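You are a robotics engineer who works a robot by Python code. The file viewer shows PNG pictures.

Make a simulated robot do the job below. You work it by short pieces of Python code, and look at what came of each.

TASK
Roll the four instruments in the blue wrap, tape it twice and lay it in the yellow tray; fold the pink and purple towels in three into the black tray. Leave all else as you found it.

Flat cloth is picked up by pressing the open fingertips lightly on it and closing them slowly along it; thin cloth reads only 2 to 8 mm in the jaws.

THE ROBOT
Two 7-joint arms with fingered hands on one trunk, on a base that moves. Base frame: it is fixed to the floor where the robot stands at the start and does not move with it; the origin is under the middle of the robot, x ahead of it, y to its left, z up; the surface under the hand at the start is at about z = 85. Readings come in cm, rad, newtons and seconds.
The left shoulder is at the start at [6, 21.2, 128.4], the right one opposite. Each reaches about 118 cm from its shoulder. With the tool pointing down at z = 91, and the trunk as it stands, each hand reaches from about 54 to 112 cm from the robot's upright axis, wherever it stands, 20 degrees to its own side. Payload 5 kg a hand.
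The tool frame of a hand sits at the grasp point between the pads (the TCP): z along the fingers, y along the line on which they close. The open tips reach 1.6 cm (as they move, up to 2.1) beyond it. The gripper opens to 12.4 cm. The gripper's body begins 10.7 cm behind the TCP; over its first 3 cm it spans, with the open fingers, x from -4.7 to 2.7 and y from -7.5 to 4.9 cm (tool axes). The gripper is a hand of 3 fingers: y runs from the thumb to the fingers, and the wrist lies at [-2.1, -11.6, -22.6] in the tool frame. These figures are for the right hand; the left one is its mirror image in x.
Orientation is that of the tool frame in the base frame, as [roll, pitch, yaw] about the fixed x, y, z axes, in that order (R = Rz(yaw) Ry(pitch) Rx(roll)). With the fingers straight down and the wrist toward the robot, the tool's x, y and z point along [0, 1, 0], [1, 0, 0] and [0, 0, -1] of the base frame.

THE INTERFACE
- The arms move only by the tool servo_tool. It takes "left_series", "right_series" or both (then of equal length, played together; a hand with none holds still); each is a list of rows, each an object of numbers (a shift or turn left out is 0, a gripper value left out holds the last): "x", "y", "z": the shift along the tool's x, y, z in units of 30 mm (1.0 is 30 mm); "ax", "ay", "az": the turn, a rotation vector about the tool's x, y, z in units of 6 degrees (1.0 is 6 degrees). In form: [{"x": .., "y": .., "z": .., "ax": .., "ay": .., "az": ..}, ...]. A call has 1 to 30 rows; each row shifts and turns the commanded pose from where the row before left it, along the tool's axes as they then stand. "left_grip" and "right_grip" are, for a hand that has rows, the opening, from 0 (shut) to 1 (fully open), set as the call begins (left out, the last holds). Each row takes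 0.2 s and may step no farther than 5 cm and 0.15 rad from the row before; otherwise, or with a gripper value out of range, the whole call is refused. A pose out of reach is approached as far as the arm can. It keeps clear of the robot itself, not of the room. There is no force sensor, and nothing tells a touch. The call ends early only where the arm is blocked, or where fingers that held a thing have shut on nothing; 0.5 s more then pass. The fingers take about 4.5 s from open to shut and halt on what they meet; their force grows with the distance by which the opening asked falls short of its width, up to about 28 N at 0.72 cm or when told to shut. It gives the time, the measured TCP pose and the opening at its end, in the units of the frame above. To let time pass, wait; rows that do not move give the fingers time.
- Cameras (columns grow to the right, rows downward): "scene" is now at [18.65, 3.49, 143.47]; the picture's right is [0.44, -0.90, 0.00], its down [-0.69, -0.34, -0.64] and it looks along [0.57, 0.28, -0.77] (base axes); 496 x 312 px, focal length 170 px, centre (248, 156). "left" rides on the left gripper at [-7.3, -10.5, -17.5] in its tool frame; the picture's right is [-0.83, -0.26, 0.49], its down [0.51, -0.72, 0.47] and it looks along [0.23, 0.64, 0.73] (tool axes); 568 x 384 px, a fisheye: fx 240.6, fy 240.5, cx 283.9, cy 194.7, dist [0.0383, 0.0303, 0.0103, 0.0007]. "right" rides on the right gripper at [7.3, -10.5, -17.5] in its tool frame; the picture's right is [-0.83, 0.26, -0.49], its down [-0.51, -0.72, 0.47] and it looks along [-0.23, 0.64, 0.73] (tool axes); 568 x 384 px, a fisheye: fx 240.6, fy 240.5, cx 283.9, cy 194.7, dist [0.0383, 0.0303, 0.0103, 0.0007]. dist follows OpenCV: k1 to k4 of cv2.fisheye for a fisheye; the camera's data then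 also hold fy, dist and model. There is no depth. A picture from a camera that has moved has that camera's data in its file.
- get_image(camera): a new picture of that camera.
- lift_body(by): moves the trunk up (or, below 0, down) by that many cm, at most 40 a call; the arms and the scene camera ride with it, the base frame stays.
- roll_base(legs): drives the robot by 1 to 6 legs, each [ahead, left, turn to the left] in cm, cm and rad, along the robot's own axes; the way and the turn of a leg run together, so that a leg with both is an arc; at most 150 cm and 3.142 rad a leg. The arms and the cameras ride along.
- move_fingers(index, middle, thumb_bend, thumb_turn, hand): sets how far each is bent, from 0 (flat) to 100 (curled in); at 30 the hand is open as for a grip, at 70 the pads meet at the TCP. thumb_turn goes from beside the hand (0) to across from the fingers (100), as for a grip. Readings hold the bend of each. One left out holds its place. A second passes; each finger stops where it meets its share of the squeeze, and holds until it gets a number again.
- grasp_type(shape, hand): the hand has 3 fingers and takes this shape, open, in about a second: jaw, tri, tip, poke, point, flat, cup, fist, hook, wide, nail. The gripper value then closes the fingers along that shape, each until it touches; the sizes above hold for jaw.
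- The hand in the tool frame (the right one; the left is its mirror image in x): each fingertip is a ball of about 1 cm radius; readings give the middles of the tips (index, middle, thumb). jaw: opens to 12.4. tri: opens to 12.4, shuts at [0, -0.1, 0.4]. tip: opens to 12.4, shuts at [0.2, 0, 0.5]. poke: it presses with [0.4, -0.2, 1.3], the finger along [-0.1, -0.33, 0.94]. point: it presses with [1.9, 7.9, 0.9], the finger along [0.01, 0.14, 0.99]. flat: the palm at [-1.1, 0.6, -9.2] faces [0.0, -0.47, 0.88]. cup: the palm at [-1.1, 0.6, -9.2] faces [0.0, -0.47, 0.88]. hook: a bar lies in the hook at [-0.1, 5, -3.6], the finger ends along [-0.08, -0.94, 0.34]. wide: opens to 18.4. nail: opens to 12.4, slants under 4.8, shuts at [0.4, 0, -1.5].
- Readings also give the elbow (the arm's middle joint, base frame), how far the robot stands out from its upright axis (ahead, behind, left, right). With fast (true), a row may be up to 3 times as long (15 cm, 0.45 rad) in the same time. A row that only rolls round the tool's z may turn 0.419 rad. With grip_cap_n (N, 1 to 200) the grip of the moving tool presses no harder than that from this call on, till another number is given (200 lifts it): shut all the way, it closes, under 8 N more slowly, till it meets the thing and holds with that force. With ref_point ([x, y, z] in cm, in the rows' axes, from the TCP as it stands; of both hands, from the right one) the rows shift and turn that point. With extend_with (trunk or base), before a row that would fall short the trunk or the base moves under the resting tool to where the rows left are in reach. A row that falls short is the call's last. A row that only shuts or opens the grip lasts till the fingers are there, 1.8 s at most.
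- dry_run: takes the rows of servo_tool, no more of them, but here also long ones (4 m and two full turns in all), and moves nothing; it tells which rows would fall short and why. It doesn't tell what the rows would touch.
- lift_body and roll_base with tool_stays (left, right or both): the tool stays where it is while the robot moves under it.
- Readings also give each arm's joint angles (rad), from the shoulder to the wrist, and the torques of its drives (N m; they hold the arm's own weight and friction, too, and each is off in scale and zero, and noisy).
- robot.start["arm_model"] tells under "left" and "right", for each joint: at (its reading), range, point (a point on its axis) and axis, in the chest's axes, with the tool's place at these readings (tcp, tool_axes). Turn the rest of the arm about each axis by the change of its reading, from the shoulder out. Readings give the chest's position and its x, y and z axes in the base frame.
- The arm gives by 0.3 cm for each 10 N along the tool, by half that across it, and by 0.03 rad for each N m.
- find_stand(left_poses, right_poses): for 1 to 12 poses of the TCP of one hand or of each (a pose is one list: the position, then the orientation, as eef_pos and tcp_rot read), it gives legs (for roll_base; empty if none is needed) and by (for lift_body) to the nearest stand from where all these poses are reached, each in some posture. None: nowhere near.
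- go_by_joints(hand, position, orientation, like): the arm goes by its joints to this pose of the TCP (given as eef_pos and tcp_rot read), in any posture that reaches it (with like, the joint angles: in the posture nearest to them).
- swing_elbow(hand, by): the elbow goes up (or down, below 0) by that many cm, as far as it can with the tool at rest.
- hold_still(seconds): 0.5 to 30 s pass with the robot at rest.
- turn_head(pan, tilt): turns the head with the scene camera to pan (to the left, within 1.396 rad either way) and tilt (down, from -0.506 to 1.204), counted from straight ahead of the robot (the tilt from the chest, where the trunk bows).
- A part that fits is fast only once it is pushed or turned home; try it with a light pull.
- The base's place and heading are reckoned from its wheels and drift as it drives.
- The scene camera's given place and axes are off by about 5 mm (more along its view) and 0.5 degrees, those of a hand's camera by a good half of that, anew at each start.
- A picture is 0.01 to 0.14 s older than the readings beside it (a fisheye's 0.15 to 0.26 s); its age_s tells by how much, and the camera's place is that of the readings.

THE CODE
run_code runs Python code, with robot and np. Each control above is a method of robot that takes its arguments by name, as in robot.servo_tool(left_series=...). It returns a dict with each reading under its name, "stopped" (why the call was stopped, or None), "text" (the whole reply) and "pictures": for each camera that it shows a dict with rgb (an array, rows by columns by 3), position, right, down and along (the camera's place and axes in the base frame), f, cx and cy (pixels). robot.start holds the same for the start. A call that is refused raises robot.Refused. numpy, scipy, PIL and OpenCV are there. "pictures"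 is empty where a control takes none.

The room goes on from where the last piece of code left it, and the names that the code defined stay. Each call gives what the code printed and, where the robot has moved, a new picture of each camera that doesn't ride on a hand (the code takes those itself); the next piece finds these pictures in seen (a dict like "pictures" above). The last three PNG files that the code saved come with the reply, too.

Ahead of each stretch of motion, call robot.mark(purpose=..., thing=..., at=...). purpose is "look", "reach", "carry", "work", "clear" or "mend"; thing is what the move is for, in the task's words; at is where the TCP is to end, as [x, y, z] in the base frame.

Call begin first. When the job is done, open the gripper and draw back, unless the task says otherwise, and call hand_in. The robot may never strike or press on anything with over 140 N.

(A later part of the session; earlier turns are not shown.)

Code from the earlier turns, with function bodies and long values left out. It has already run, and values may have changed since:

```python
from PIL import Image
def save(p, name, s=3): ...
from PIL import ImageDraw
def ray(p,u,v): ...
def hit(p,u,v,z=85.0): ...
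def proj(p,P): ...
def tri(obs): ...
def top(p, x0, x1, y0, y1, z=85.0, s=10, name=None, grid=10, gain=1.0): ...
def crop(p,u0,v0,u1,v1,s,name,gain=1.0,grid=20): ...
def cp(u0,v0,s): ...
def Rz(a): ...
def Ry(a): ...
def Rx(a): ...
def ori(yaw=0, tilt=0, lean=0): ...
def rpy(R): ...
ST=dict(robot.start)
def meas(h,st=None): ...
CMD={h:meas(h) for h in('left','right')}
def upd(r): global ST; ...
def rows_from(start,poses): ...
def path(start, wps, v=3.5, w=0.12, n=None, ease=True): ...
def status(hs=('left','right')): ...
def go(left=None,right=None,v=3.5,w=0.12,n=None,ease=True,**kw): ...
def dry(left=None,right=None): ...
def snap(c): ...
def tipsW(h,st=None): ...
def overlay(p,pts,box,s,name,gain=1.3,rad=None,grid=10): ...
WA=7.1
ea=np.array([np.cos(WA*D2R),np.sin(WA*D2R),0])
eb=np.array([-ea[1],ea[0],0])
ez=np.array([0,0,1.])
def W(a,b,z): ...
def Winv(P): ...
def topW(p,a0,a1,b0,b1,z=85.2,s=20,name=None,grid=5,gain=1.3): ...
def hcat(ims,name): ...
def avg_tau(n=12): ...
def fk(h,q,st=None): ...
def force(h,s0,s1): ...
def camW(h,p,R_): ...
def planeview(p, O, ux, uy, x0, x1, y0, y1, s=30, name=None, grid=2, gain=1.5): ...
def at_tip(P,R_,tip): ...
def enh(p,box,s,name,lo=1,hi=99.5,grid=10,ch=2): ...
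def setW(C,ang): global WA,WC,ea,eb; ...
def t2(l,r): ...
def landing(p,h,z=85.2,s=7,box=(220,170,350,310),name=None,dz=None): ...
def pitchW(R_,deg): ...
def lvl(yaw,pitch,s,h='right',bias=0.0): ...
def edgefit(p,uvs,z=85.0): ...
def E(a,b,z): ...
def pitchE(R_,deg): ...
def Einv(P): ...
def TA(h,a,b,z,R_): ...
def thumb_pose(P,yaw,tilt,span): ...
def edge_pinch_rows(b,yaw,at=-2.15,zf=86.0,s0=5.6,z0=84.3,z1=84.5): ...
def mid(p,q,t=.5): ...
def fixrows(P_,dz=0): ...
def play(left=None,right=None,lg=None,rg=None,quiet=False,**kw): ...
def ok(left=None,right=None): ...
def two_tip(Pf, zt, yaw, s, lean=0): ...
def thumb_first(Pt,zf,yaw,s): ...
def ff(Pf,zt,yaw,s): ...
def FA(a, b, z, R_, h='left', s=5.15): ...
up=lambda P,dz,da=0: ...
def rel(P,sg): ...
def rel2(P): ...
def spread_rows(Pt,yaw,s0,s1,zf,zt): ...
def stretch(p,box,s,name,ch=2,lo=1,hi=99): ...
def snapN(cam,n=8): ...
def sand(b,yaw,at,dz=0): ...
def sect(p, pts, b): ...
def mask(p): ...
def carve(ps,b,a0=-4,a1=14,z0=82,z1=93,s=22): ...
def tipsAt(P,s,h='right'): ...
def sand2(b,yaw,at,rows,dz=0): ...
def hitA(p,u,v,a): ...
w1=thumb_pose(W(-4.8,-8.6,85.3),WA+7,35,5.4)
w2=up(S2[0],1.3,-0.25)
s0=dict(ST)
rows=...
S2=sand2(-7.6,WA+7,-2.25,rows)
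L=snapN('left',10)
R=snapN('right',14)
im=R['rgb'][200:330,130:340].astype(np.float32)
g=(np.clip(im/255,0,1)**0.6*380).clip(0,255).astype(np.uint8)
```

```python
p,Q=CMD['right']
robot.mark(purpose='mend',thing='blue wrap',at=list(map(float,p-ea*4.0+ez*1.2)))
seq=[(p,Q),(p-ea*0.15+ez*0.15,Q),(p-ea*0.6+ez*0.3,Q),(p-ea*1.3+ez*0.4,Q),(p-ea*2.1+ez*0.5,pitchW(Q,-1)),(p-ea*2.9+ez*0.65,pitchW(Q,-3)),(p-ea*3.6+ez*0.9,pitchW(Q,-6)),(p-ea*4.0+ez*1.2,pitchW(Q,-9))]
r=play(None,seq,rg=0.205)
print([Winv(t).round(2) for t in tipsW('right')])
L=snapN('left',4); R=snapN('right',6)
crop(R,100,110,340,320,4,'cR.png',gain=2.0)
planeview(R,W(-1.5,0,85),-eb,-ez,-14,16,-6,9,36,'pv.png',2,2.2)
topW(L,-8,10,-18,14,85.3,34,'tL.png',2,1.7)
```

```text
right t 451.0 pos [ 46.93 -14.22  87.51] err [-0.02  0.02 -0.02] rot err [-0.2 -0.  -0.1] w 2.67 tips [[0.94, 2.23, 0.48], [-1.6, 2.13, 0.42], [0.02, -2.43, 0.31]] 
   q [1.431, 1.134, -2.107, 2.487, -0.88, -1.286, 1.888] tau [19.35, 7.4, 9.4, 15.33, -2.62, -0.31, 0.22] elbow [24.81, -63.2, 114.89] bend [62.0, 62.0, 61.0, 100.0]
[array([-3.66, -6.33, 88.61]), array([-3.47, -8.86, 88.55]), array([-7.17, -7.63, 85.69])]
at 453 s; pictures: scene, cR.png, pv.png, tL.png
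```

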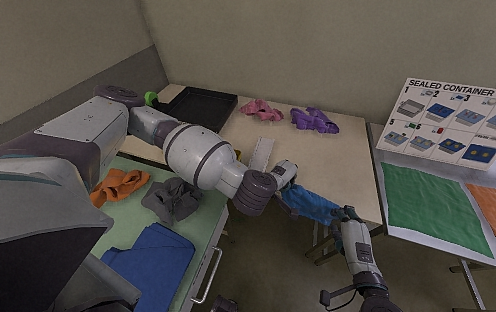

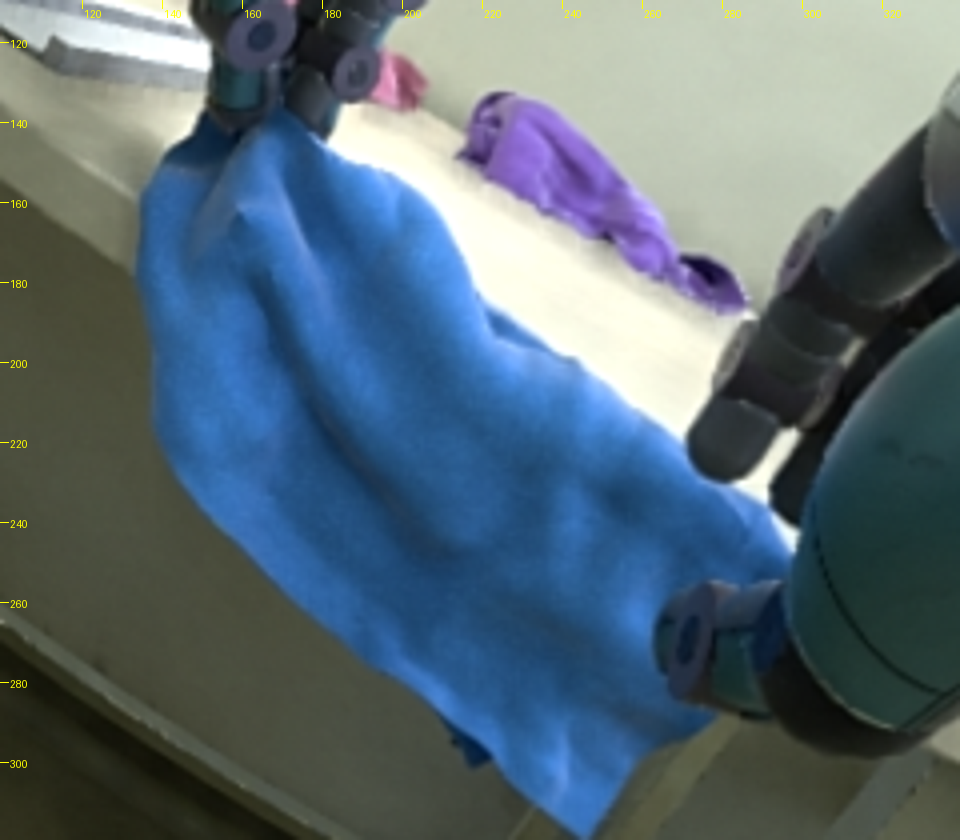

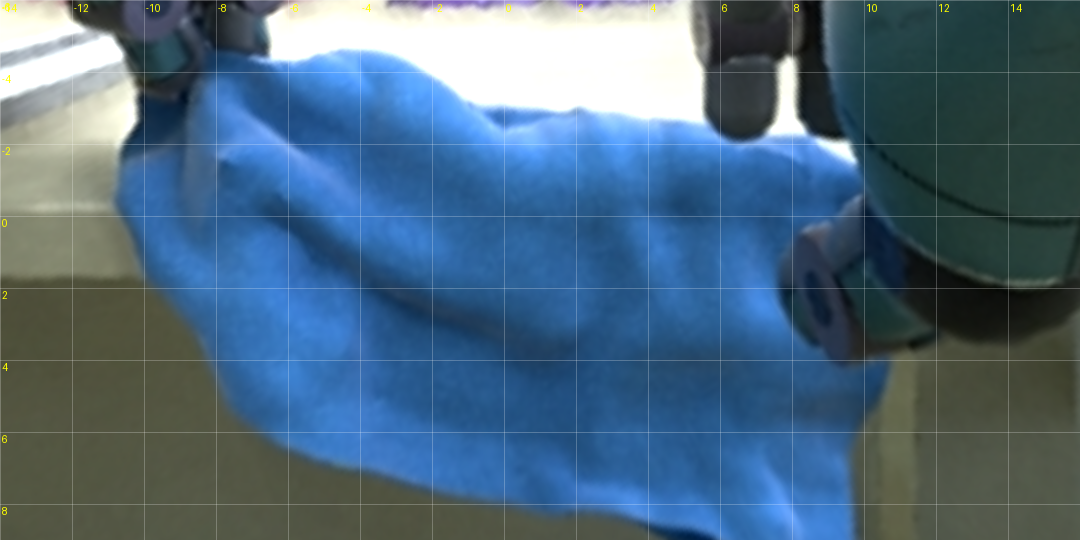

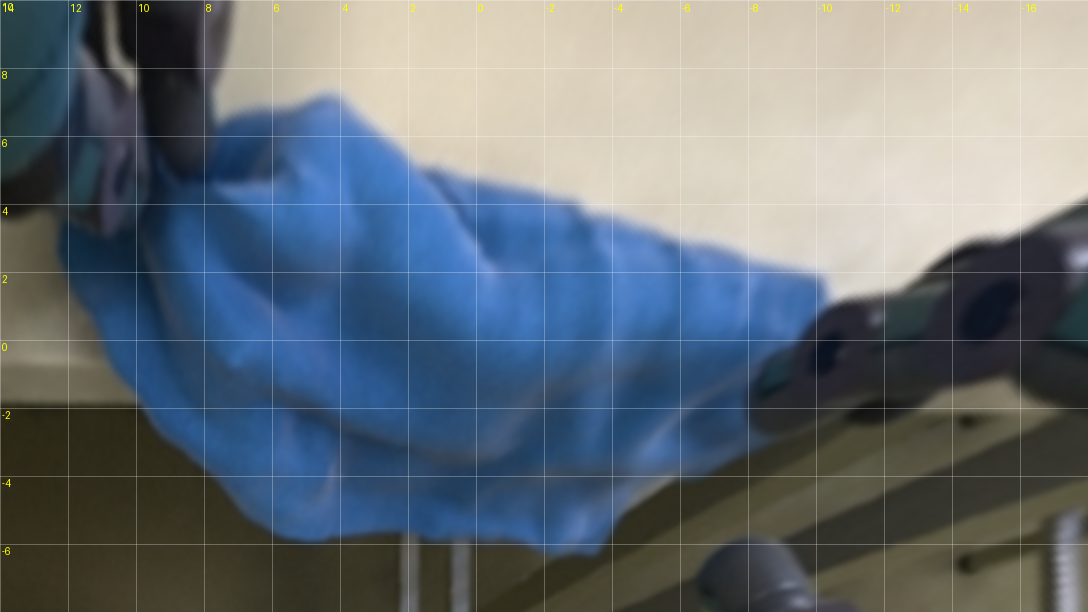

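```python
QD=ori(WA+7,-8)
def FR(a,z,b=-5.7,Q=QD): return FA(a,b,z,Q,'right',4.46)
wR=[FR(-3.6,87.6,-6.0,ori(WA+7,15)),FR(-3.2,86.4,-5.8,ori(WA+7,-4)),FR(-2.4,86.1)]
pl,Ql=CMD['left']
wR2=[FR(-1.0,86.05),FR(3.0,86.0)]
wL2=[(pl+ea*1.8+ez*0.4,pitchW(Ql,-5))]
print(ok(None,path(CMD['right'],wR+wR2,3,0.12)))
robot.mark(purpose='mend',thing='blue wrap',at=list(map(float,wR2[-1][0])))
r=go(right=wR,v=1.5,quiet=True)
s0=dict(ST)
r=go(left=wL2,right=wR2,v=0.7)
print([Winv(t).round(2) for t in tipsW('right')],force('right',s0,ST))
L=snapN('left',4); R=snapN('right',6)
crop(R,80,90,340,330,4,'cR.png',gain=2.0)
crop(L,270,90,540,330,4,'cL.png',gain=1.6)
topW(L,-8,12,-18,14,85.3,34,'tL.png',2,1.7)
```

```text
right hand would fall short: row 3, 4, 5, 6, 7, 8, 9 (row 3: joint 4 at its end (1 is at the shoulder); short by 0.2 cm and 0.087 rad; another posture of the arm reaches the last pose; with extend_with the robot looks for a place from which the rows are in reach)

False
SHORT right 1.21 0.754 time: 453.5
left_eef_pos: [52.01, 4.1, 89.03]
left_tcp_rot: [2.88, 0.119, 1.471]
left_gripper_width: 0.0
left_shape: jaw
left_bend: [69.0, 68.0, 70.0, 100.0]
left_fingertips: [[-1.07, 0.84, 0.57], [1.61, 1.6, 0.2], [0.41, -0.29, 0.2]]
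left_joint angles: [1.602, 0.819, -1.833, 2.456, 0.073, -1.452, 1
left t 454.2 pos [52.21  4.22 89.03] err [-1.58 -0.16 -0.37] rot err [ 0.6 -4.4  0.2] w 0.0 tips [[-1.07, 0.84, 0.57], [1.61, 1.6, 0.2], [0.41, -0.29, 0.2]] 
   q [1.604, 0.824, -1.827, 2.452, 0.086, -1.44, 1.785] tau [27.45, 5.27, 13.33, 7.82, -1.6, -0.06, 0.29] elbow [38.39, 53.88, 114.89] bend [69.0, 68.0, 70.0, 100.0]
right t 454.2 pos [ 47.25 -14.07  87.07] err [-6.03 -1.48  0.26] rot err [ 12.1 -39.9  -0.2] w 2.68 tips [[0.94, 2.23, 0.48], [-1.6, 2.13, 0.42], [0.02, -2.43, 0.31]] 
   q [1.499, 1.136, -2.101, 2.51, -0.686, -1.237, 1.833] tau [21.14, 7.0, 8.63, 16.84, -2.58, -0.33, 0.46] elbow [25.59, -63.2, 116.3] bend [62.0, 62.0, 61.0, 100.0]
SHORT left 1.63 0.078 time: 454.2
left_eef_pos: [52.21, 4.22, 89.03]
left_tcp_rot: [2.886, 0.125, 1.472]
left_gripper_width: 0.0
left_shape: jaw
left_bend: [69.0, 68.0, 70.0, 100.0]
left_fingertips: [[-1.07, 0.84, 0.57], [1.61, 1.6, 0.2], [0.41, -0.29, 0.2]]
left_joint angles: [1.604, 0.824, -1.827, 2.452, 0.086, -1.44, 
[array([-3.21, -6.2 , 87.92]), array([-3.01, -8.73, 87.88]), array([-7.04, -7.57, 85.46])] [ 4.5  2.6 -3.6]
at 454 s; pictures: scene, cR.png, cL.png, tL.png
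```

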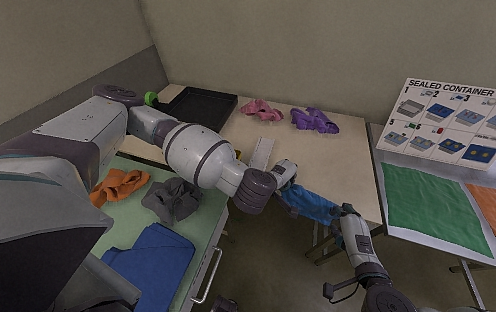

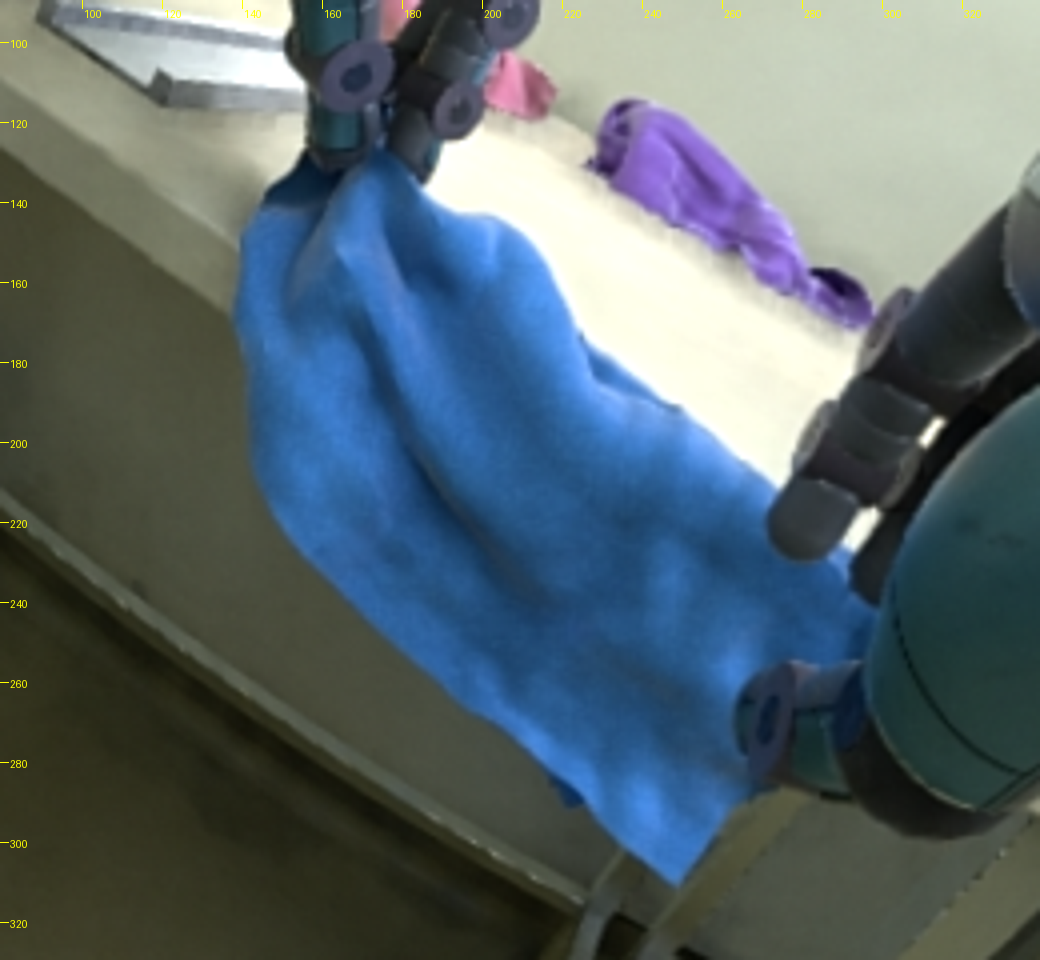

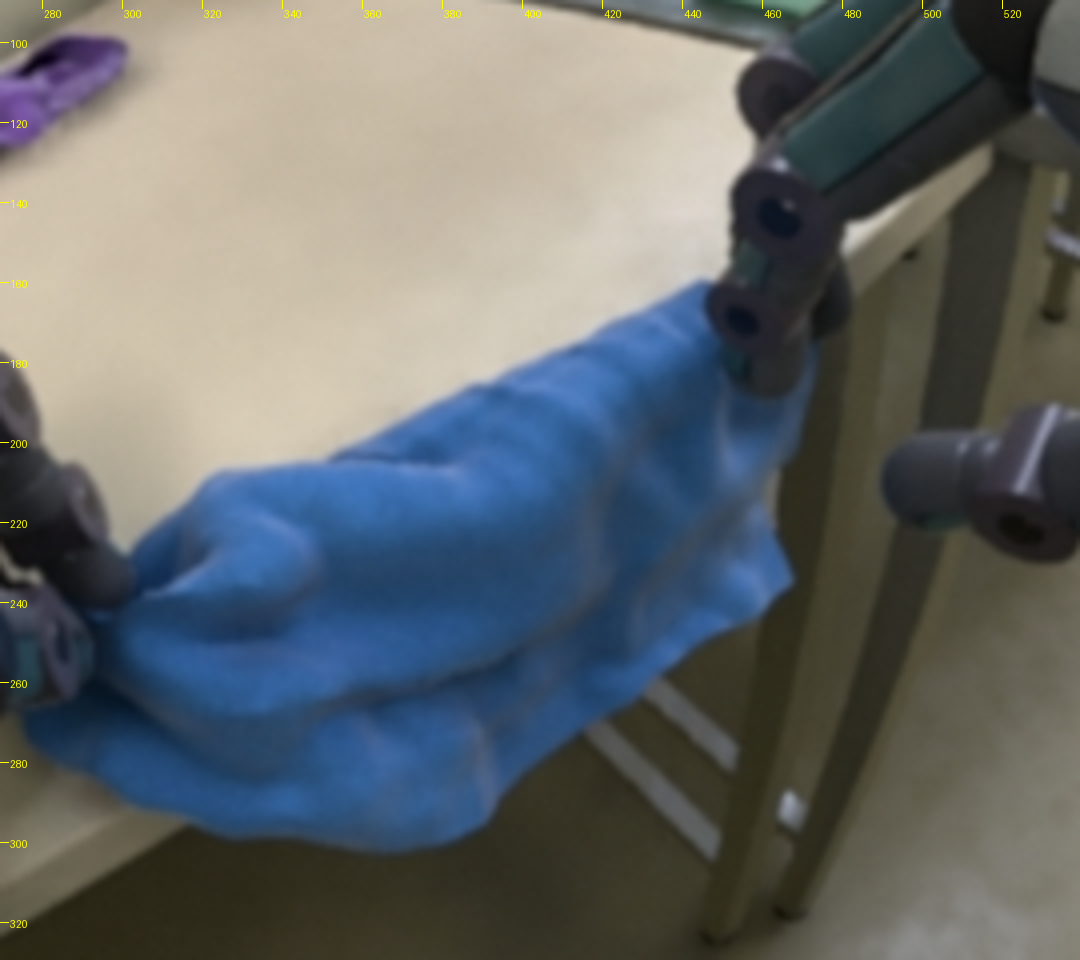

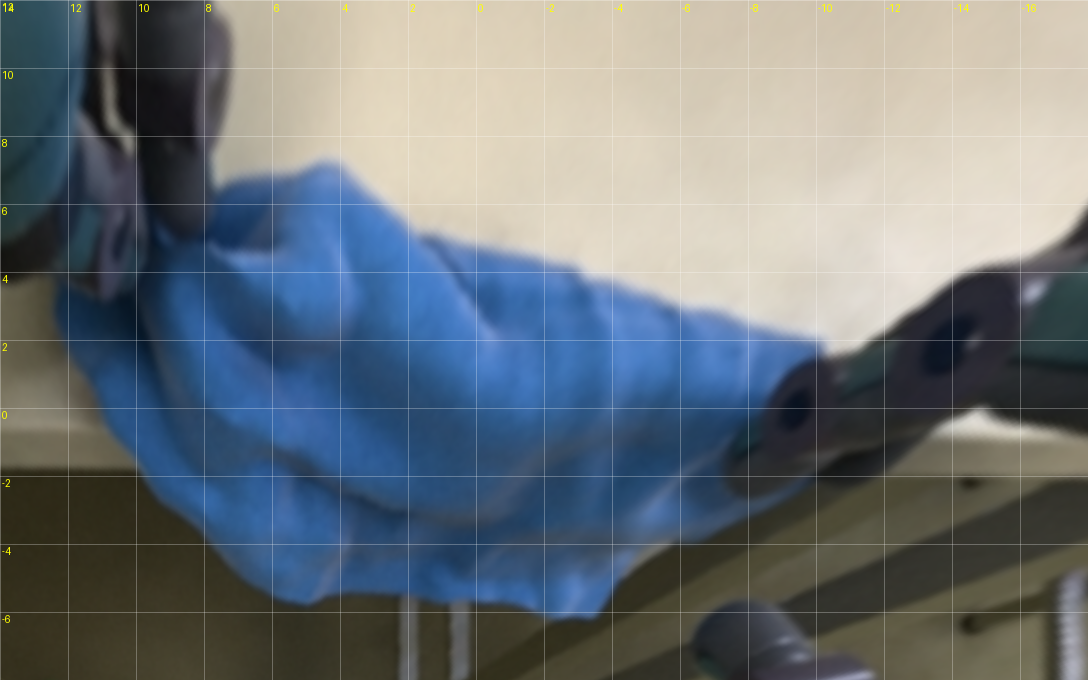

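```python
CMD['right']=meas('right');CMD['left']=meas('left')
QD=CMD['right'][1]
def TH(a,z,b=-6.0,Q=None): return at_tip(W(a,b,z),QD if Q is None else Q,[0.02,-2.43,0.31])
pl,Ql=CMD['left']
wR=[TH(-3.8,86.0,-6.3),TH(-1.6,86.12),TH(3.0,86.1)]
wL=[(pl+ea*0.05,Ql),(pl+ea*0.3+ez*0.05,Ql),(pl+ea*1.8+ez*0.4,pitchW(Ql,-5))]
N=16
PR=path(CMD['right'],wR,0.7,0.12,N);PL=path(CMD['left'],wL,0.7,0.12,N)
if ok(PL,PR):
    robot.mark(purpose='mend',thing='blue wrap',at=list(map(float,wR[-1][0])))
    s0=dict(ST)
    r=play(PL,PR)
    print([Winv(t).round(2) for t in tipsW('right')],force('right',s0,ST))
    L=snapN('left',4); R=snapN('right',6)
    crop(R,80,90,340,350,4,'cR.png',gain=2.0)
    crop(L,270,90,540,330,4,'cL.png',gain=1.6)
    topW(L,-8,12,-18,14,85.3,34,'tL.png',2,1.7)
```

```text
left t 457.9 pos [53.92  4.47 89.38] err [-0.07 -0.02 -0.05] rot err [-0.1 -0.1 -0.1] w 0.0 tips [[-1.07, 0.84, 0.57], [1.61, 1.6, 0.2], [0.41, -0.29, 0.2]] 
   q [1.649, 0.843, -1.785, 2.412, 0.246, -1.356, 1.754] tau [28.02, 4.23, 14.49, 6.49, -1.36, -0.01, 0.3] elbow [38.51, 54.52, 116.61] bend [69.0, 68.0, 70.0, 100.0]
right t 457.9 pos [ 56.95 -11.07  87.71] err [ 0.   -0.03  0.  ] rot err [ 0.  0. -0.] w 2.69 tips [[0.94, 2.23, 0.48], [-1.6, 2.13, 0.42], [0.06, -2.24, 0.27]] 
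   q [1.604, 1.014, -2.0, 2.368, -0.471, -1.164, 1.82] tau [26.72, 4.8, 10.9, 10.33, -1.9, -0.21, 0.43] elbow [31.61, -60.12, 116.79] bend [62.0, 62.0, 61.0, 100.0]
[array([ 6.83, -4.67, 88.56]), array([ 7.03, -7.2 , 88.52]), array([ 3.13, -5.98, 86.24])] [-16.3  -6.6  11.4]
at 458 s; pictures: scene, cR.png, cL.png, tL.png
```

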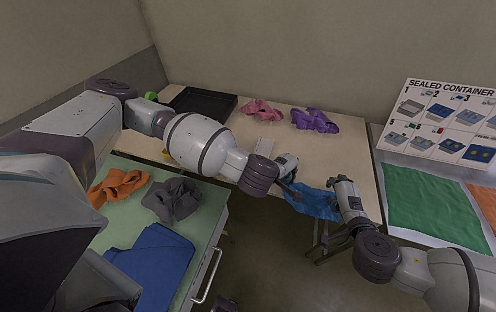

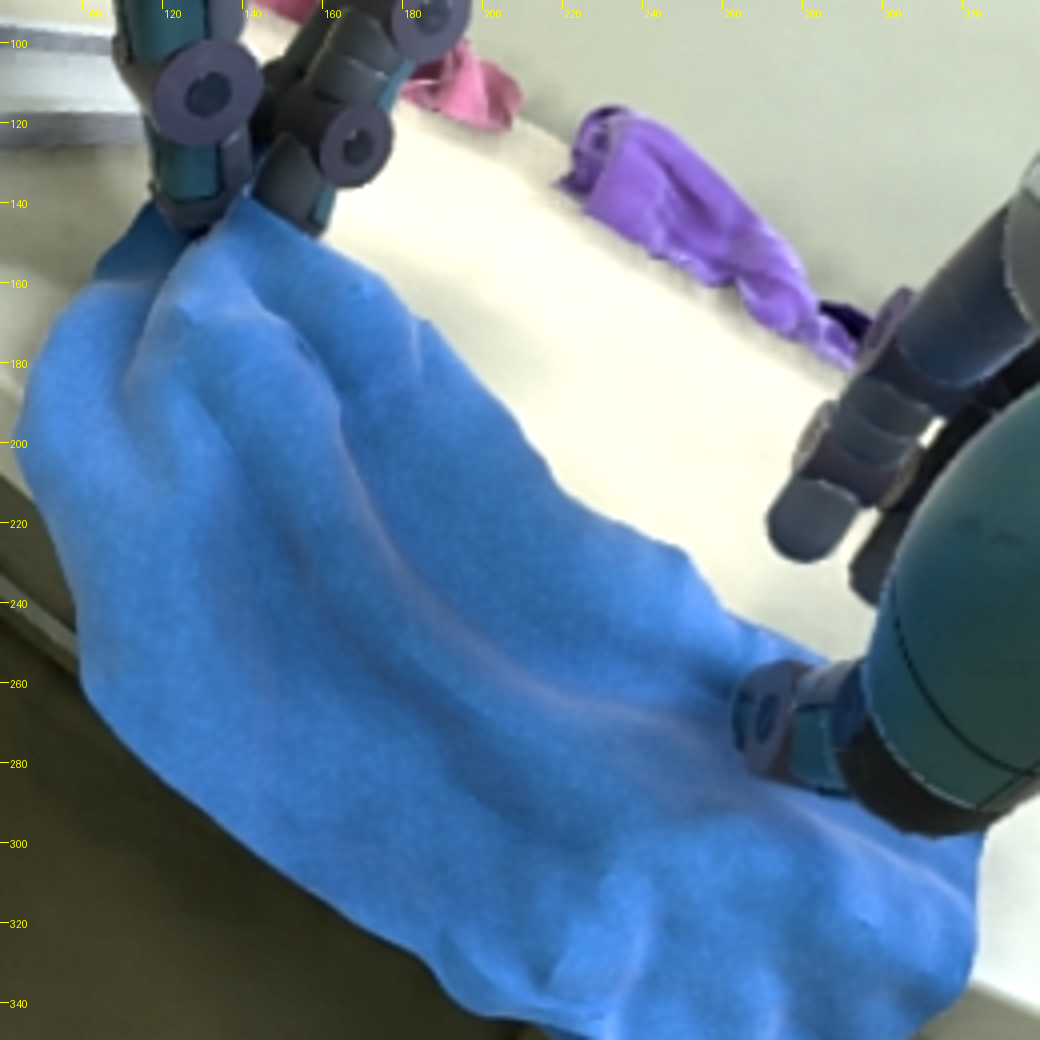

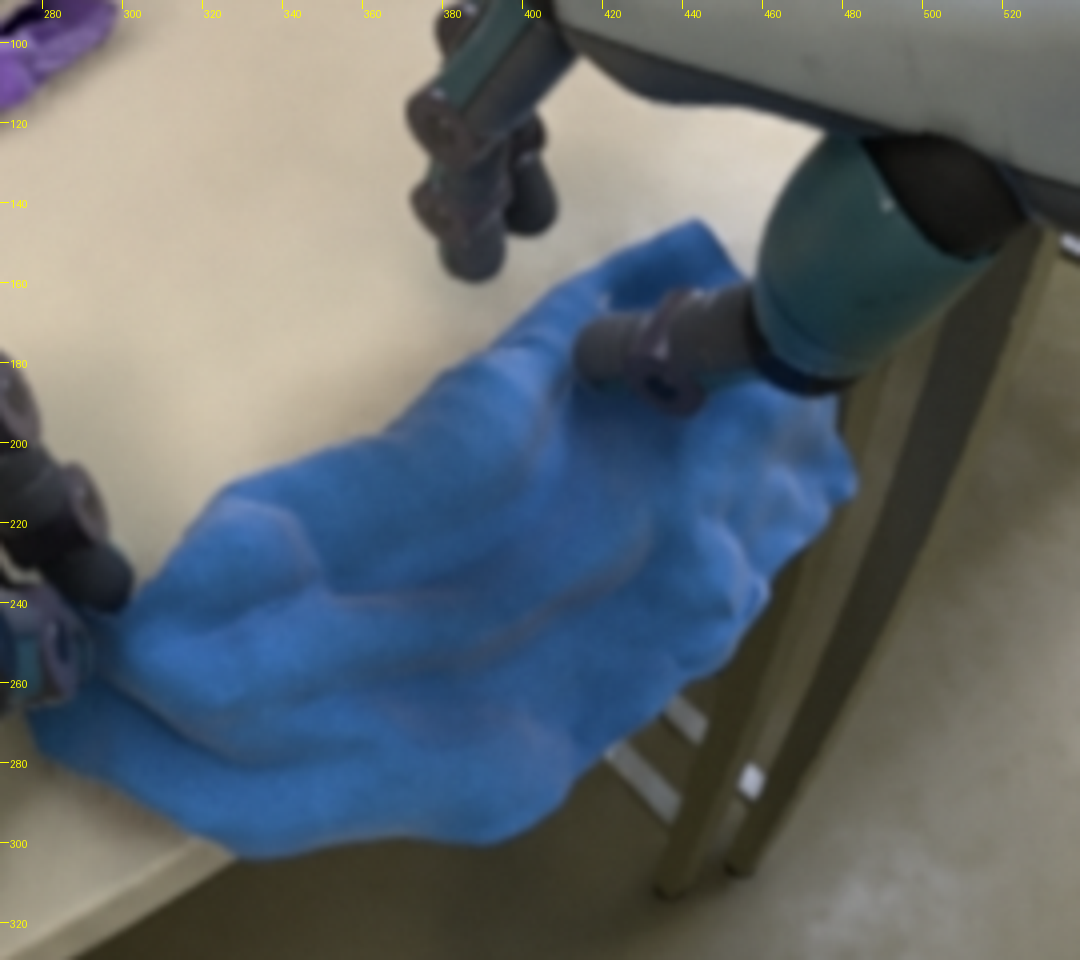

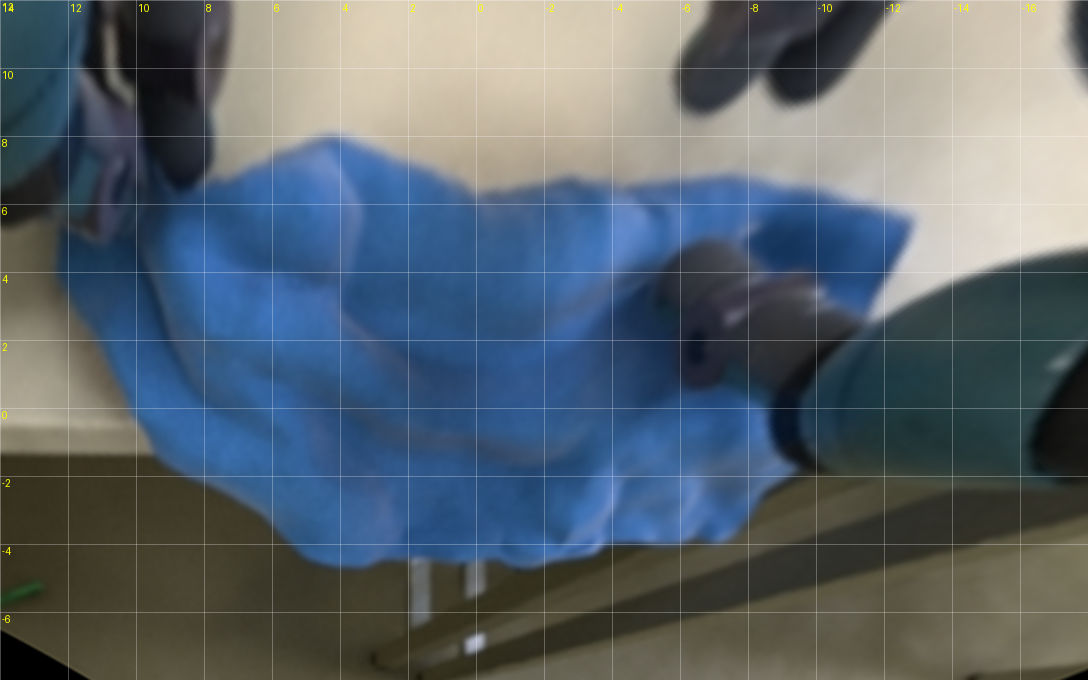

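```python
wR=[TH(7.2,86.13,-6.3)]
PR=path(CMD['right'],wR,0.75,0.12)
if ok(None,PR):
    robot.mark(purpose='mend',thing='blue wrap',at=list(map(float,wR[-1][0])))
    r=play(None,PR)
    print([Winv(t).round(2) for t in tipsW('right')])
    L=snapN('left',4); R=snapN('right',6); S=snapN('scene',4)
    crop(R,60,110,400,384,3,'cR.png',gain=1.8)
    crop(L,200,60,568,384,3,'cL.png',gain=1.6)
    topW(L,-6,14,-18,14,85.3,34,'tL.png',2,1.7)
```

```text
right t 460.3 pos [ 61.09 -10.76  87.83] err [-0.06 -0.05  0.09] rot err [0.1 0.1 0.1] w 2.35 tips [[0.94, 2.23, 0.48], [-1.6, 2.13, 0.42], [-0.01, -2.44, 0.31]] 
   q [1.639, 0.984, -1.972, 2.295, -0.41, -1.105, 1.826] tau [27.34, 4.17, 14.06, 8.55, -1.76, -0.33, 0.33] elbow [33.19, -59.21, 117.31] bend [62.0, 62.0, 63.0, 100.0]
[array([10.97, -4.97, 88.68]), array([11.17, -7.51, 88.63]), array([ 7.13, -6.37, 86.22])]
at 460 s; pictures: scene, cR.png, cL.png, tL.png
```

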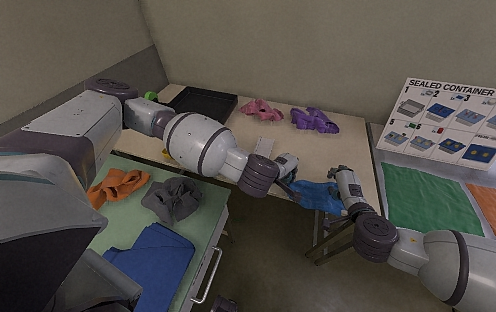

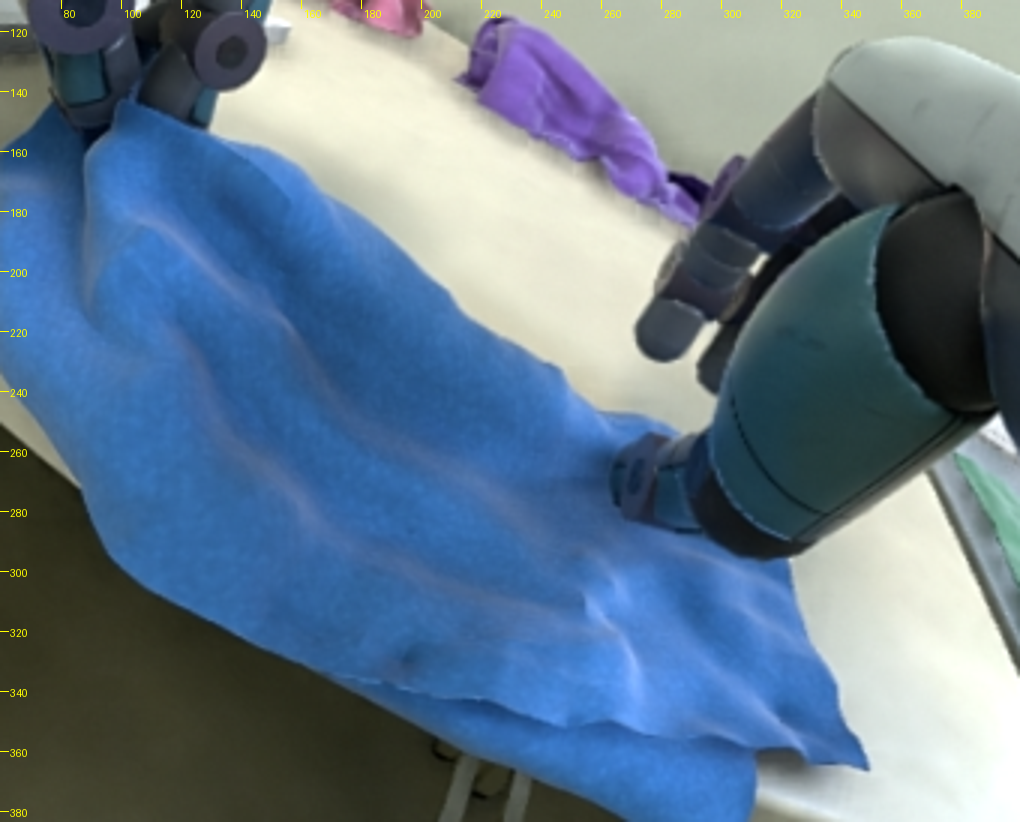

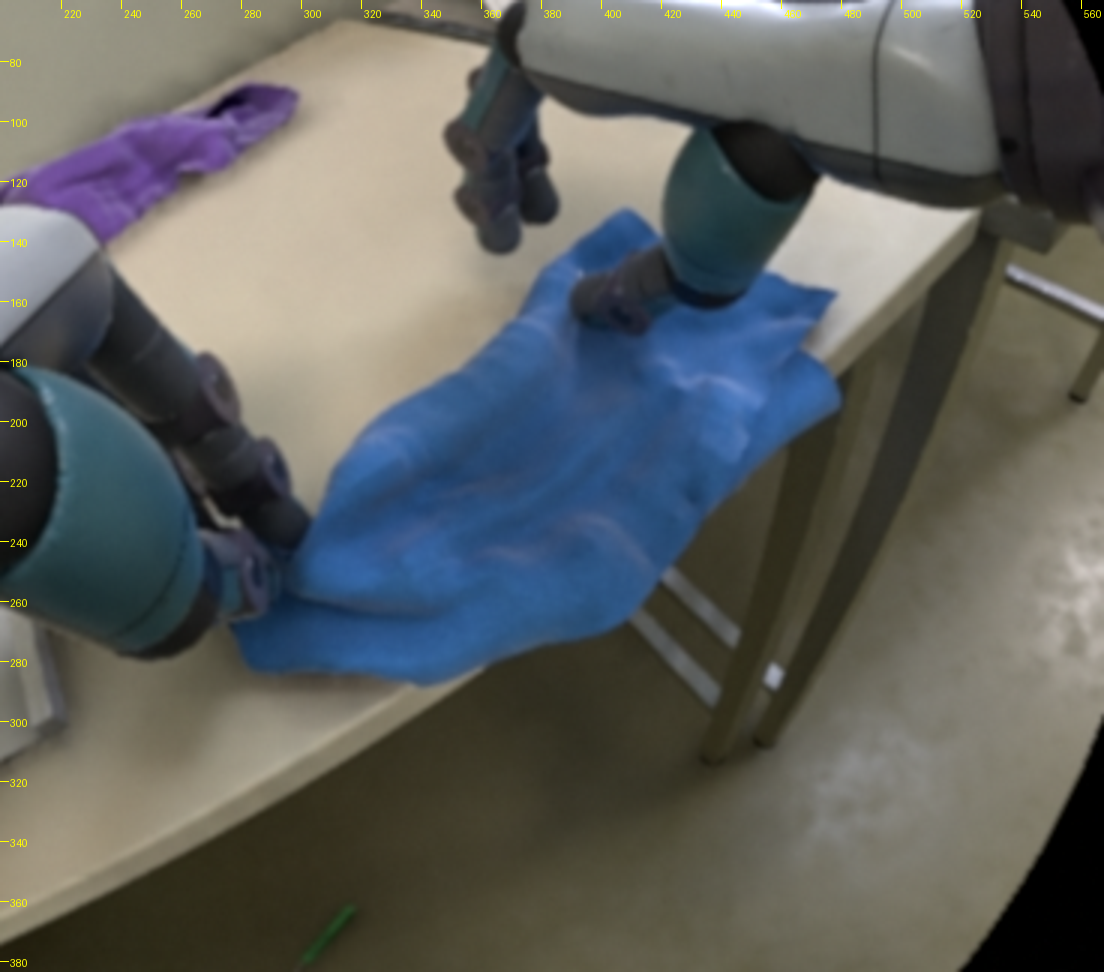

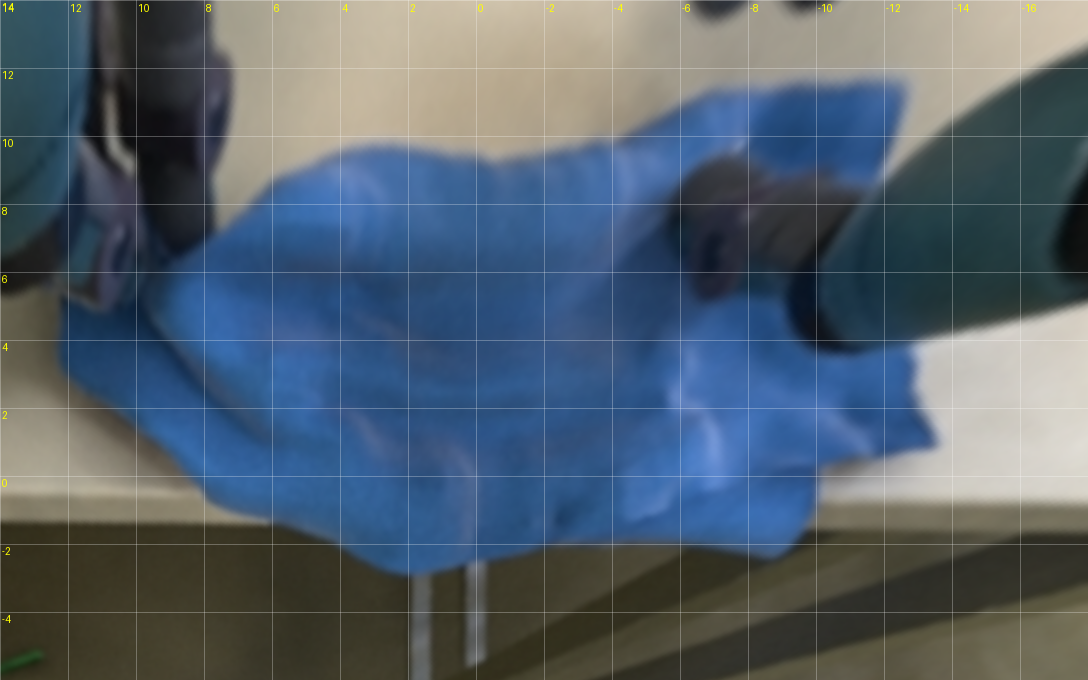

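```python
L=snapN('left',10); R=snapN('right',10); S=snapN('scene',10)
def gam(p,box,s,name,g=0.6,k=330):
    u0,v0,u1,v1=box
    im=p['rgb'][v0:v1,u0:u1].astype(np.float32)
    o=(np.clip(im/255,0,1)**g*k).clip(0,255).astype(np.uint8)
    I=Image.fromarray(o).resize(((u1-u0)*s,(v1-v0)*s),Image.BICUBIC);D=ImageDraw.Draw(I)
    for u in range((u0//20+1)*20,u1,20):D.text(((u-u0+.5)*s,2),'|'+str(u),fill=(255,255,0))
    for v in range((v0//20+1)*20,v1,20):D.text((0,(v-v0+.5)*s-5),'-'+str(v),fill=(255,255,0))
    I.save(name);return I
gam(L,(240,240,540,384),4,'gL.png',0.6,380)
gam(R,(60,280,300,384),5,'gR.png',0.6,400)
gam(S,(200,170,400,312),6,'gS.png',0.6,380)
```

```text
at 460 s; pictures: gL.png, gR.png, gS.png
```

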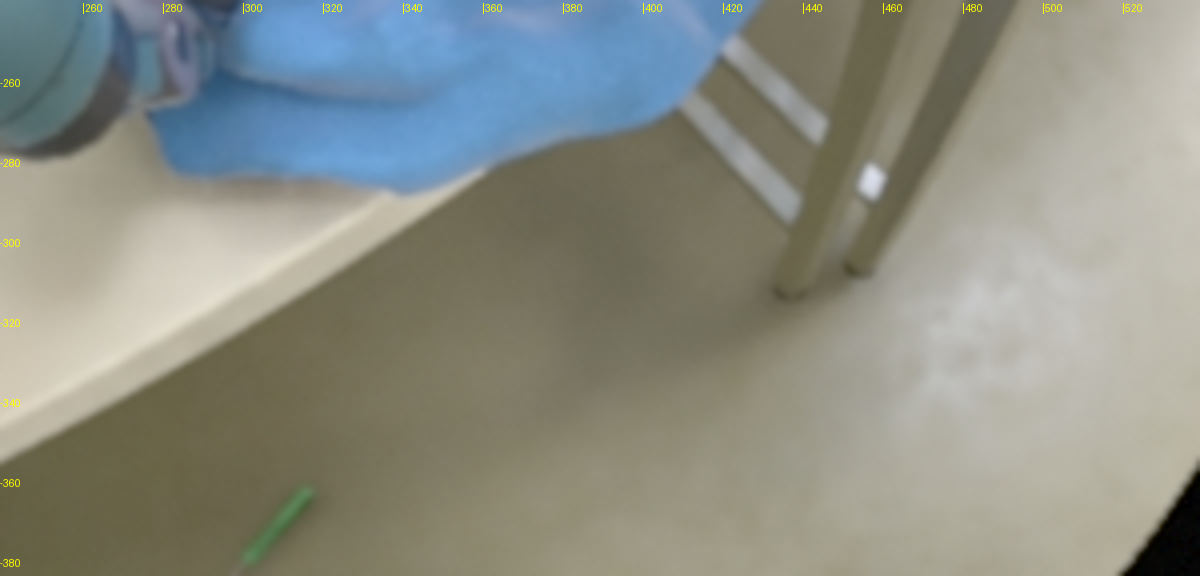

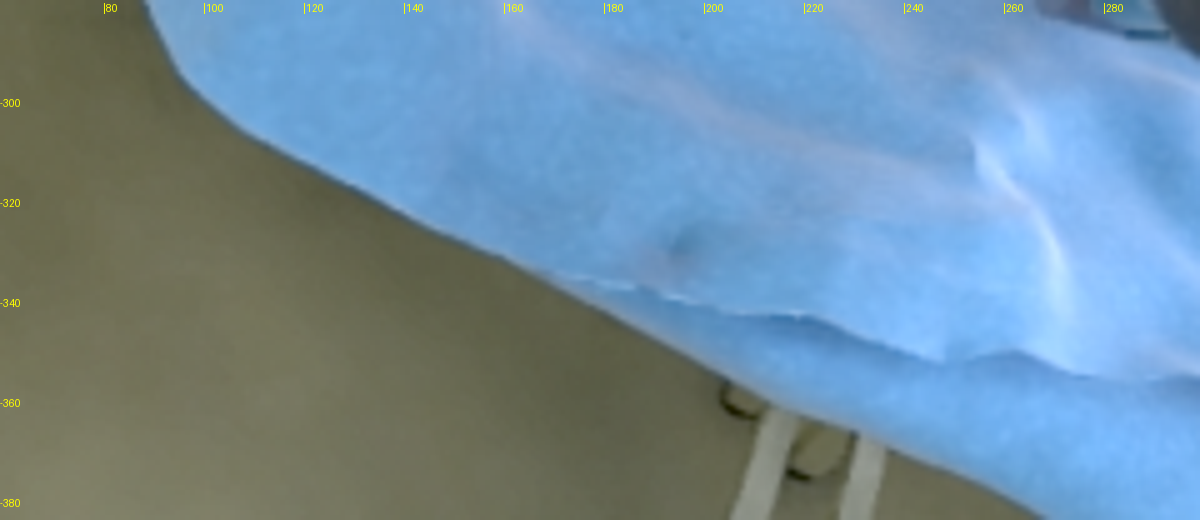

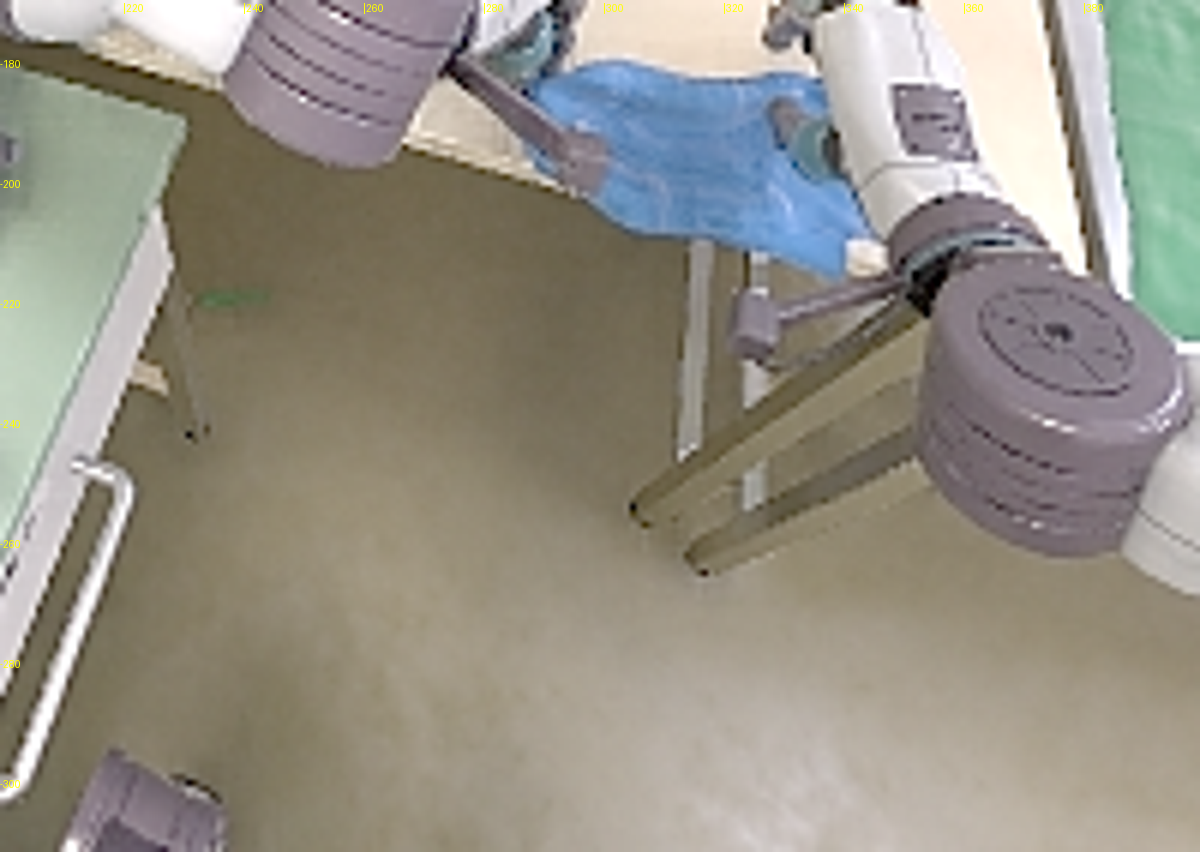

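```python
P0=robot.start['pictures']
print(P0.keys())
gam(P0['scene'],(225,125,345,240),9,'g0.png',0.7,300)
print('scene floor',hit(S,232,219.5,0.5),hit(S,244.5,218.7,0.5))
print('left floor',hit(L,300,379.5,0.5),hit(L,316.5,361.5,0.5))
print(tri([(S,244.5,218.7),(L,316.5,361.5)]),tri([(S,232,219.5),(L,300,379.5)]))
import os;print(sorted(os.listdir('.'),key=os.path.getmtime)[:200])
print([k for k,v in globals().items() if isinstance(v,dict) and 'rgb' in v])
```

```text
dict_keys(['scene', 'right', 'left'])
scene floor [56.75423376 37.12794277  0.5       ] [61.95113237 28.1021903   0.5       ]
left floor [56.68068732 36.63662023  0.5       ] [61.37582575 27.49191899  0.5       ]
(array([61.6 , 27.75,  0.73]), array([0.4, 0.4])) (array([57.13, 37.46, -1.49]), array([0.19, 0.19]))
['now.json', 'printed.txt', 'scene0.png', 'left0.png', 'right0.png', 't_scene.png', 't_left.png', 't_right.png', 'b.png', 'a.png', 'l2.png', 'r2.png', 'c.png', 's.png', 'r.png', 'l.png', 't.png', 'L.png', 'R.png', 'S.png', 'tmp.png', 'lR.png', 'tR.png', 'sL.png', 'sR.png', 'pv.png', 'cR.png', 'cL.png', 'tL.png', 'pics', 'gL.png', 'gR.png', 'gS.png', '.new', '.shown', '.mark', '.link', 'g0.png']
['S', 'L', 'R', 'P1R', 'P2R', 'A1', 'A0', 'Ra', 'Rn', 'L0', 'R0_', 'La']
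at 460 s; pictures: g0.png
```

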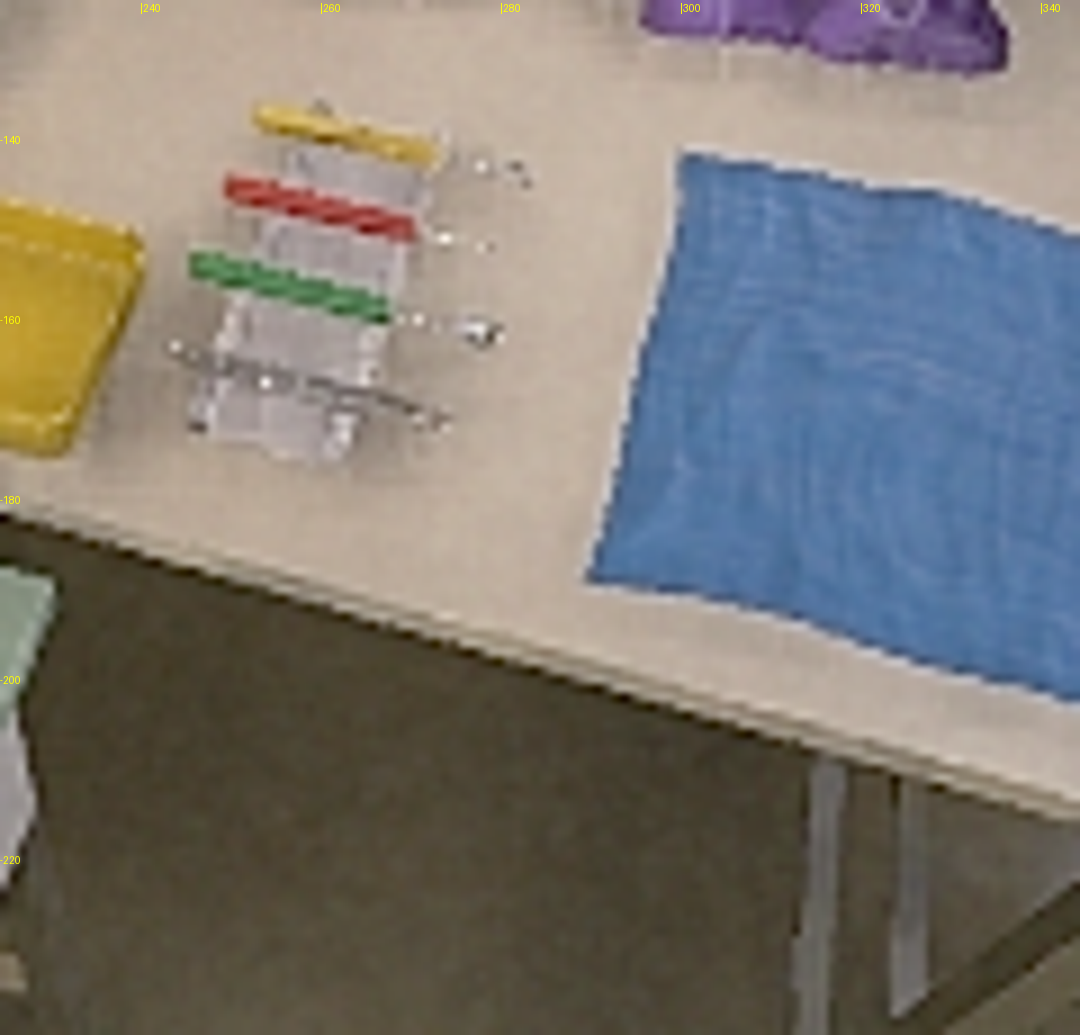

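```python
gam(S,(100,150,496,312),3,'gS.png',0.6,360)
gam(L,(0,0,568,384),2,'gL.png',0.6,330)
gam(R,(0,0,568,384),2,'gR.png',0.6,330)
print(sorted(os.listdir('pics'))[-12:])
print(robot.start['text'][:3000] if 'text' in robot.start else robot.start.keys())
```

```text
['994_scene.json', '994_scene.png', '995_scene.json', '995_scene.png', '996_scene.json', '996_scene.png', '997_scene.json', '997_scene.png', '998_scene.json', '998_scene.png', '999_scene.json', '999_scene.png']
time: 0.0
left_eef_pos: [57.65, 56.04, 105.7]
left_tcp_rot: [3.14, -0.003, 1.574]
left_gripper_width: 12.36
left_shape: jaw
left_bend: [30.0, 30.0, 30.0, 97.0]
left_fingertips: [[-0.92, 7.04, 0.44], [1.57, 7.1, 0.57], [-0.05, -7.13, 0.21]]
left_joint angles: [0.454, 0.941, 0.461, 2.039, 1.011, -1.611, 0.131]
left_joint torques: [17.31, 34.96, 13.8, 6.8, 0.11, 1.1, 0.36]
left_elbow: [10.59, 60.81, 101.8]
right_eef_pos: [67.47, 1.4, 114.09]
right_tcp_rot: [-3.136, -0.003, 1.574]
right_gripper_width: 12.38
right_shape: jaw
right_bend: [30.0, 30.0, 30.0, 97.0]
right_fingertips: [[0.87, 7.09, 0.38], [-1.62, 7.18, 0.49], [-0.02, -7.23, 0.24]]
right_joint angles: [1.918, 0.555, -1.325, 2.033, 0.986, -1.684, 1.368]
right_joint torques: [44.25, -0.3, 18.35, -1.24, -1.86, 0.25, 0.34]
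right_elbow: [48.5, -43.4, 127.01]
trunk travel left (down, up): [-47.5, 8.9]
robot x, y, heading: [-0.08, 0.11, -0.002]
stands out: [77.0, 26.0, 69.0, 52.0]
chest position: [4.15, 0.01, 129.23]
chest axes: [[0.9208, -0.0001, -0.39], [0.0001, 1.0, 0.0], [0.39, 0.0, 0.9208]]
head pan, tilt: [0.459, 0.883]
at 460 s; pictures: gS.png, gL.png, gR.png
```

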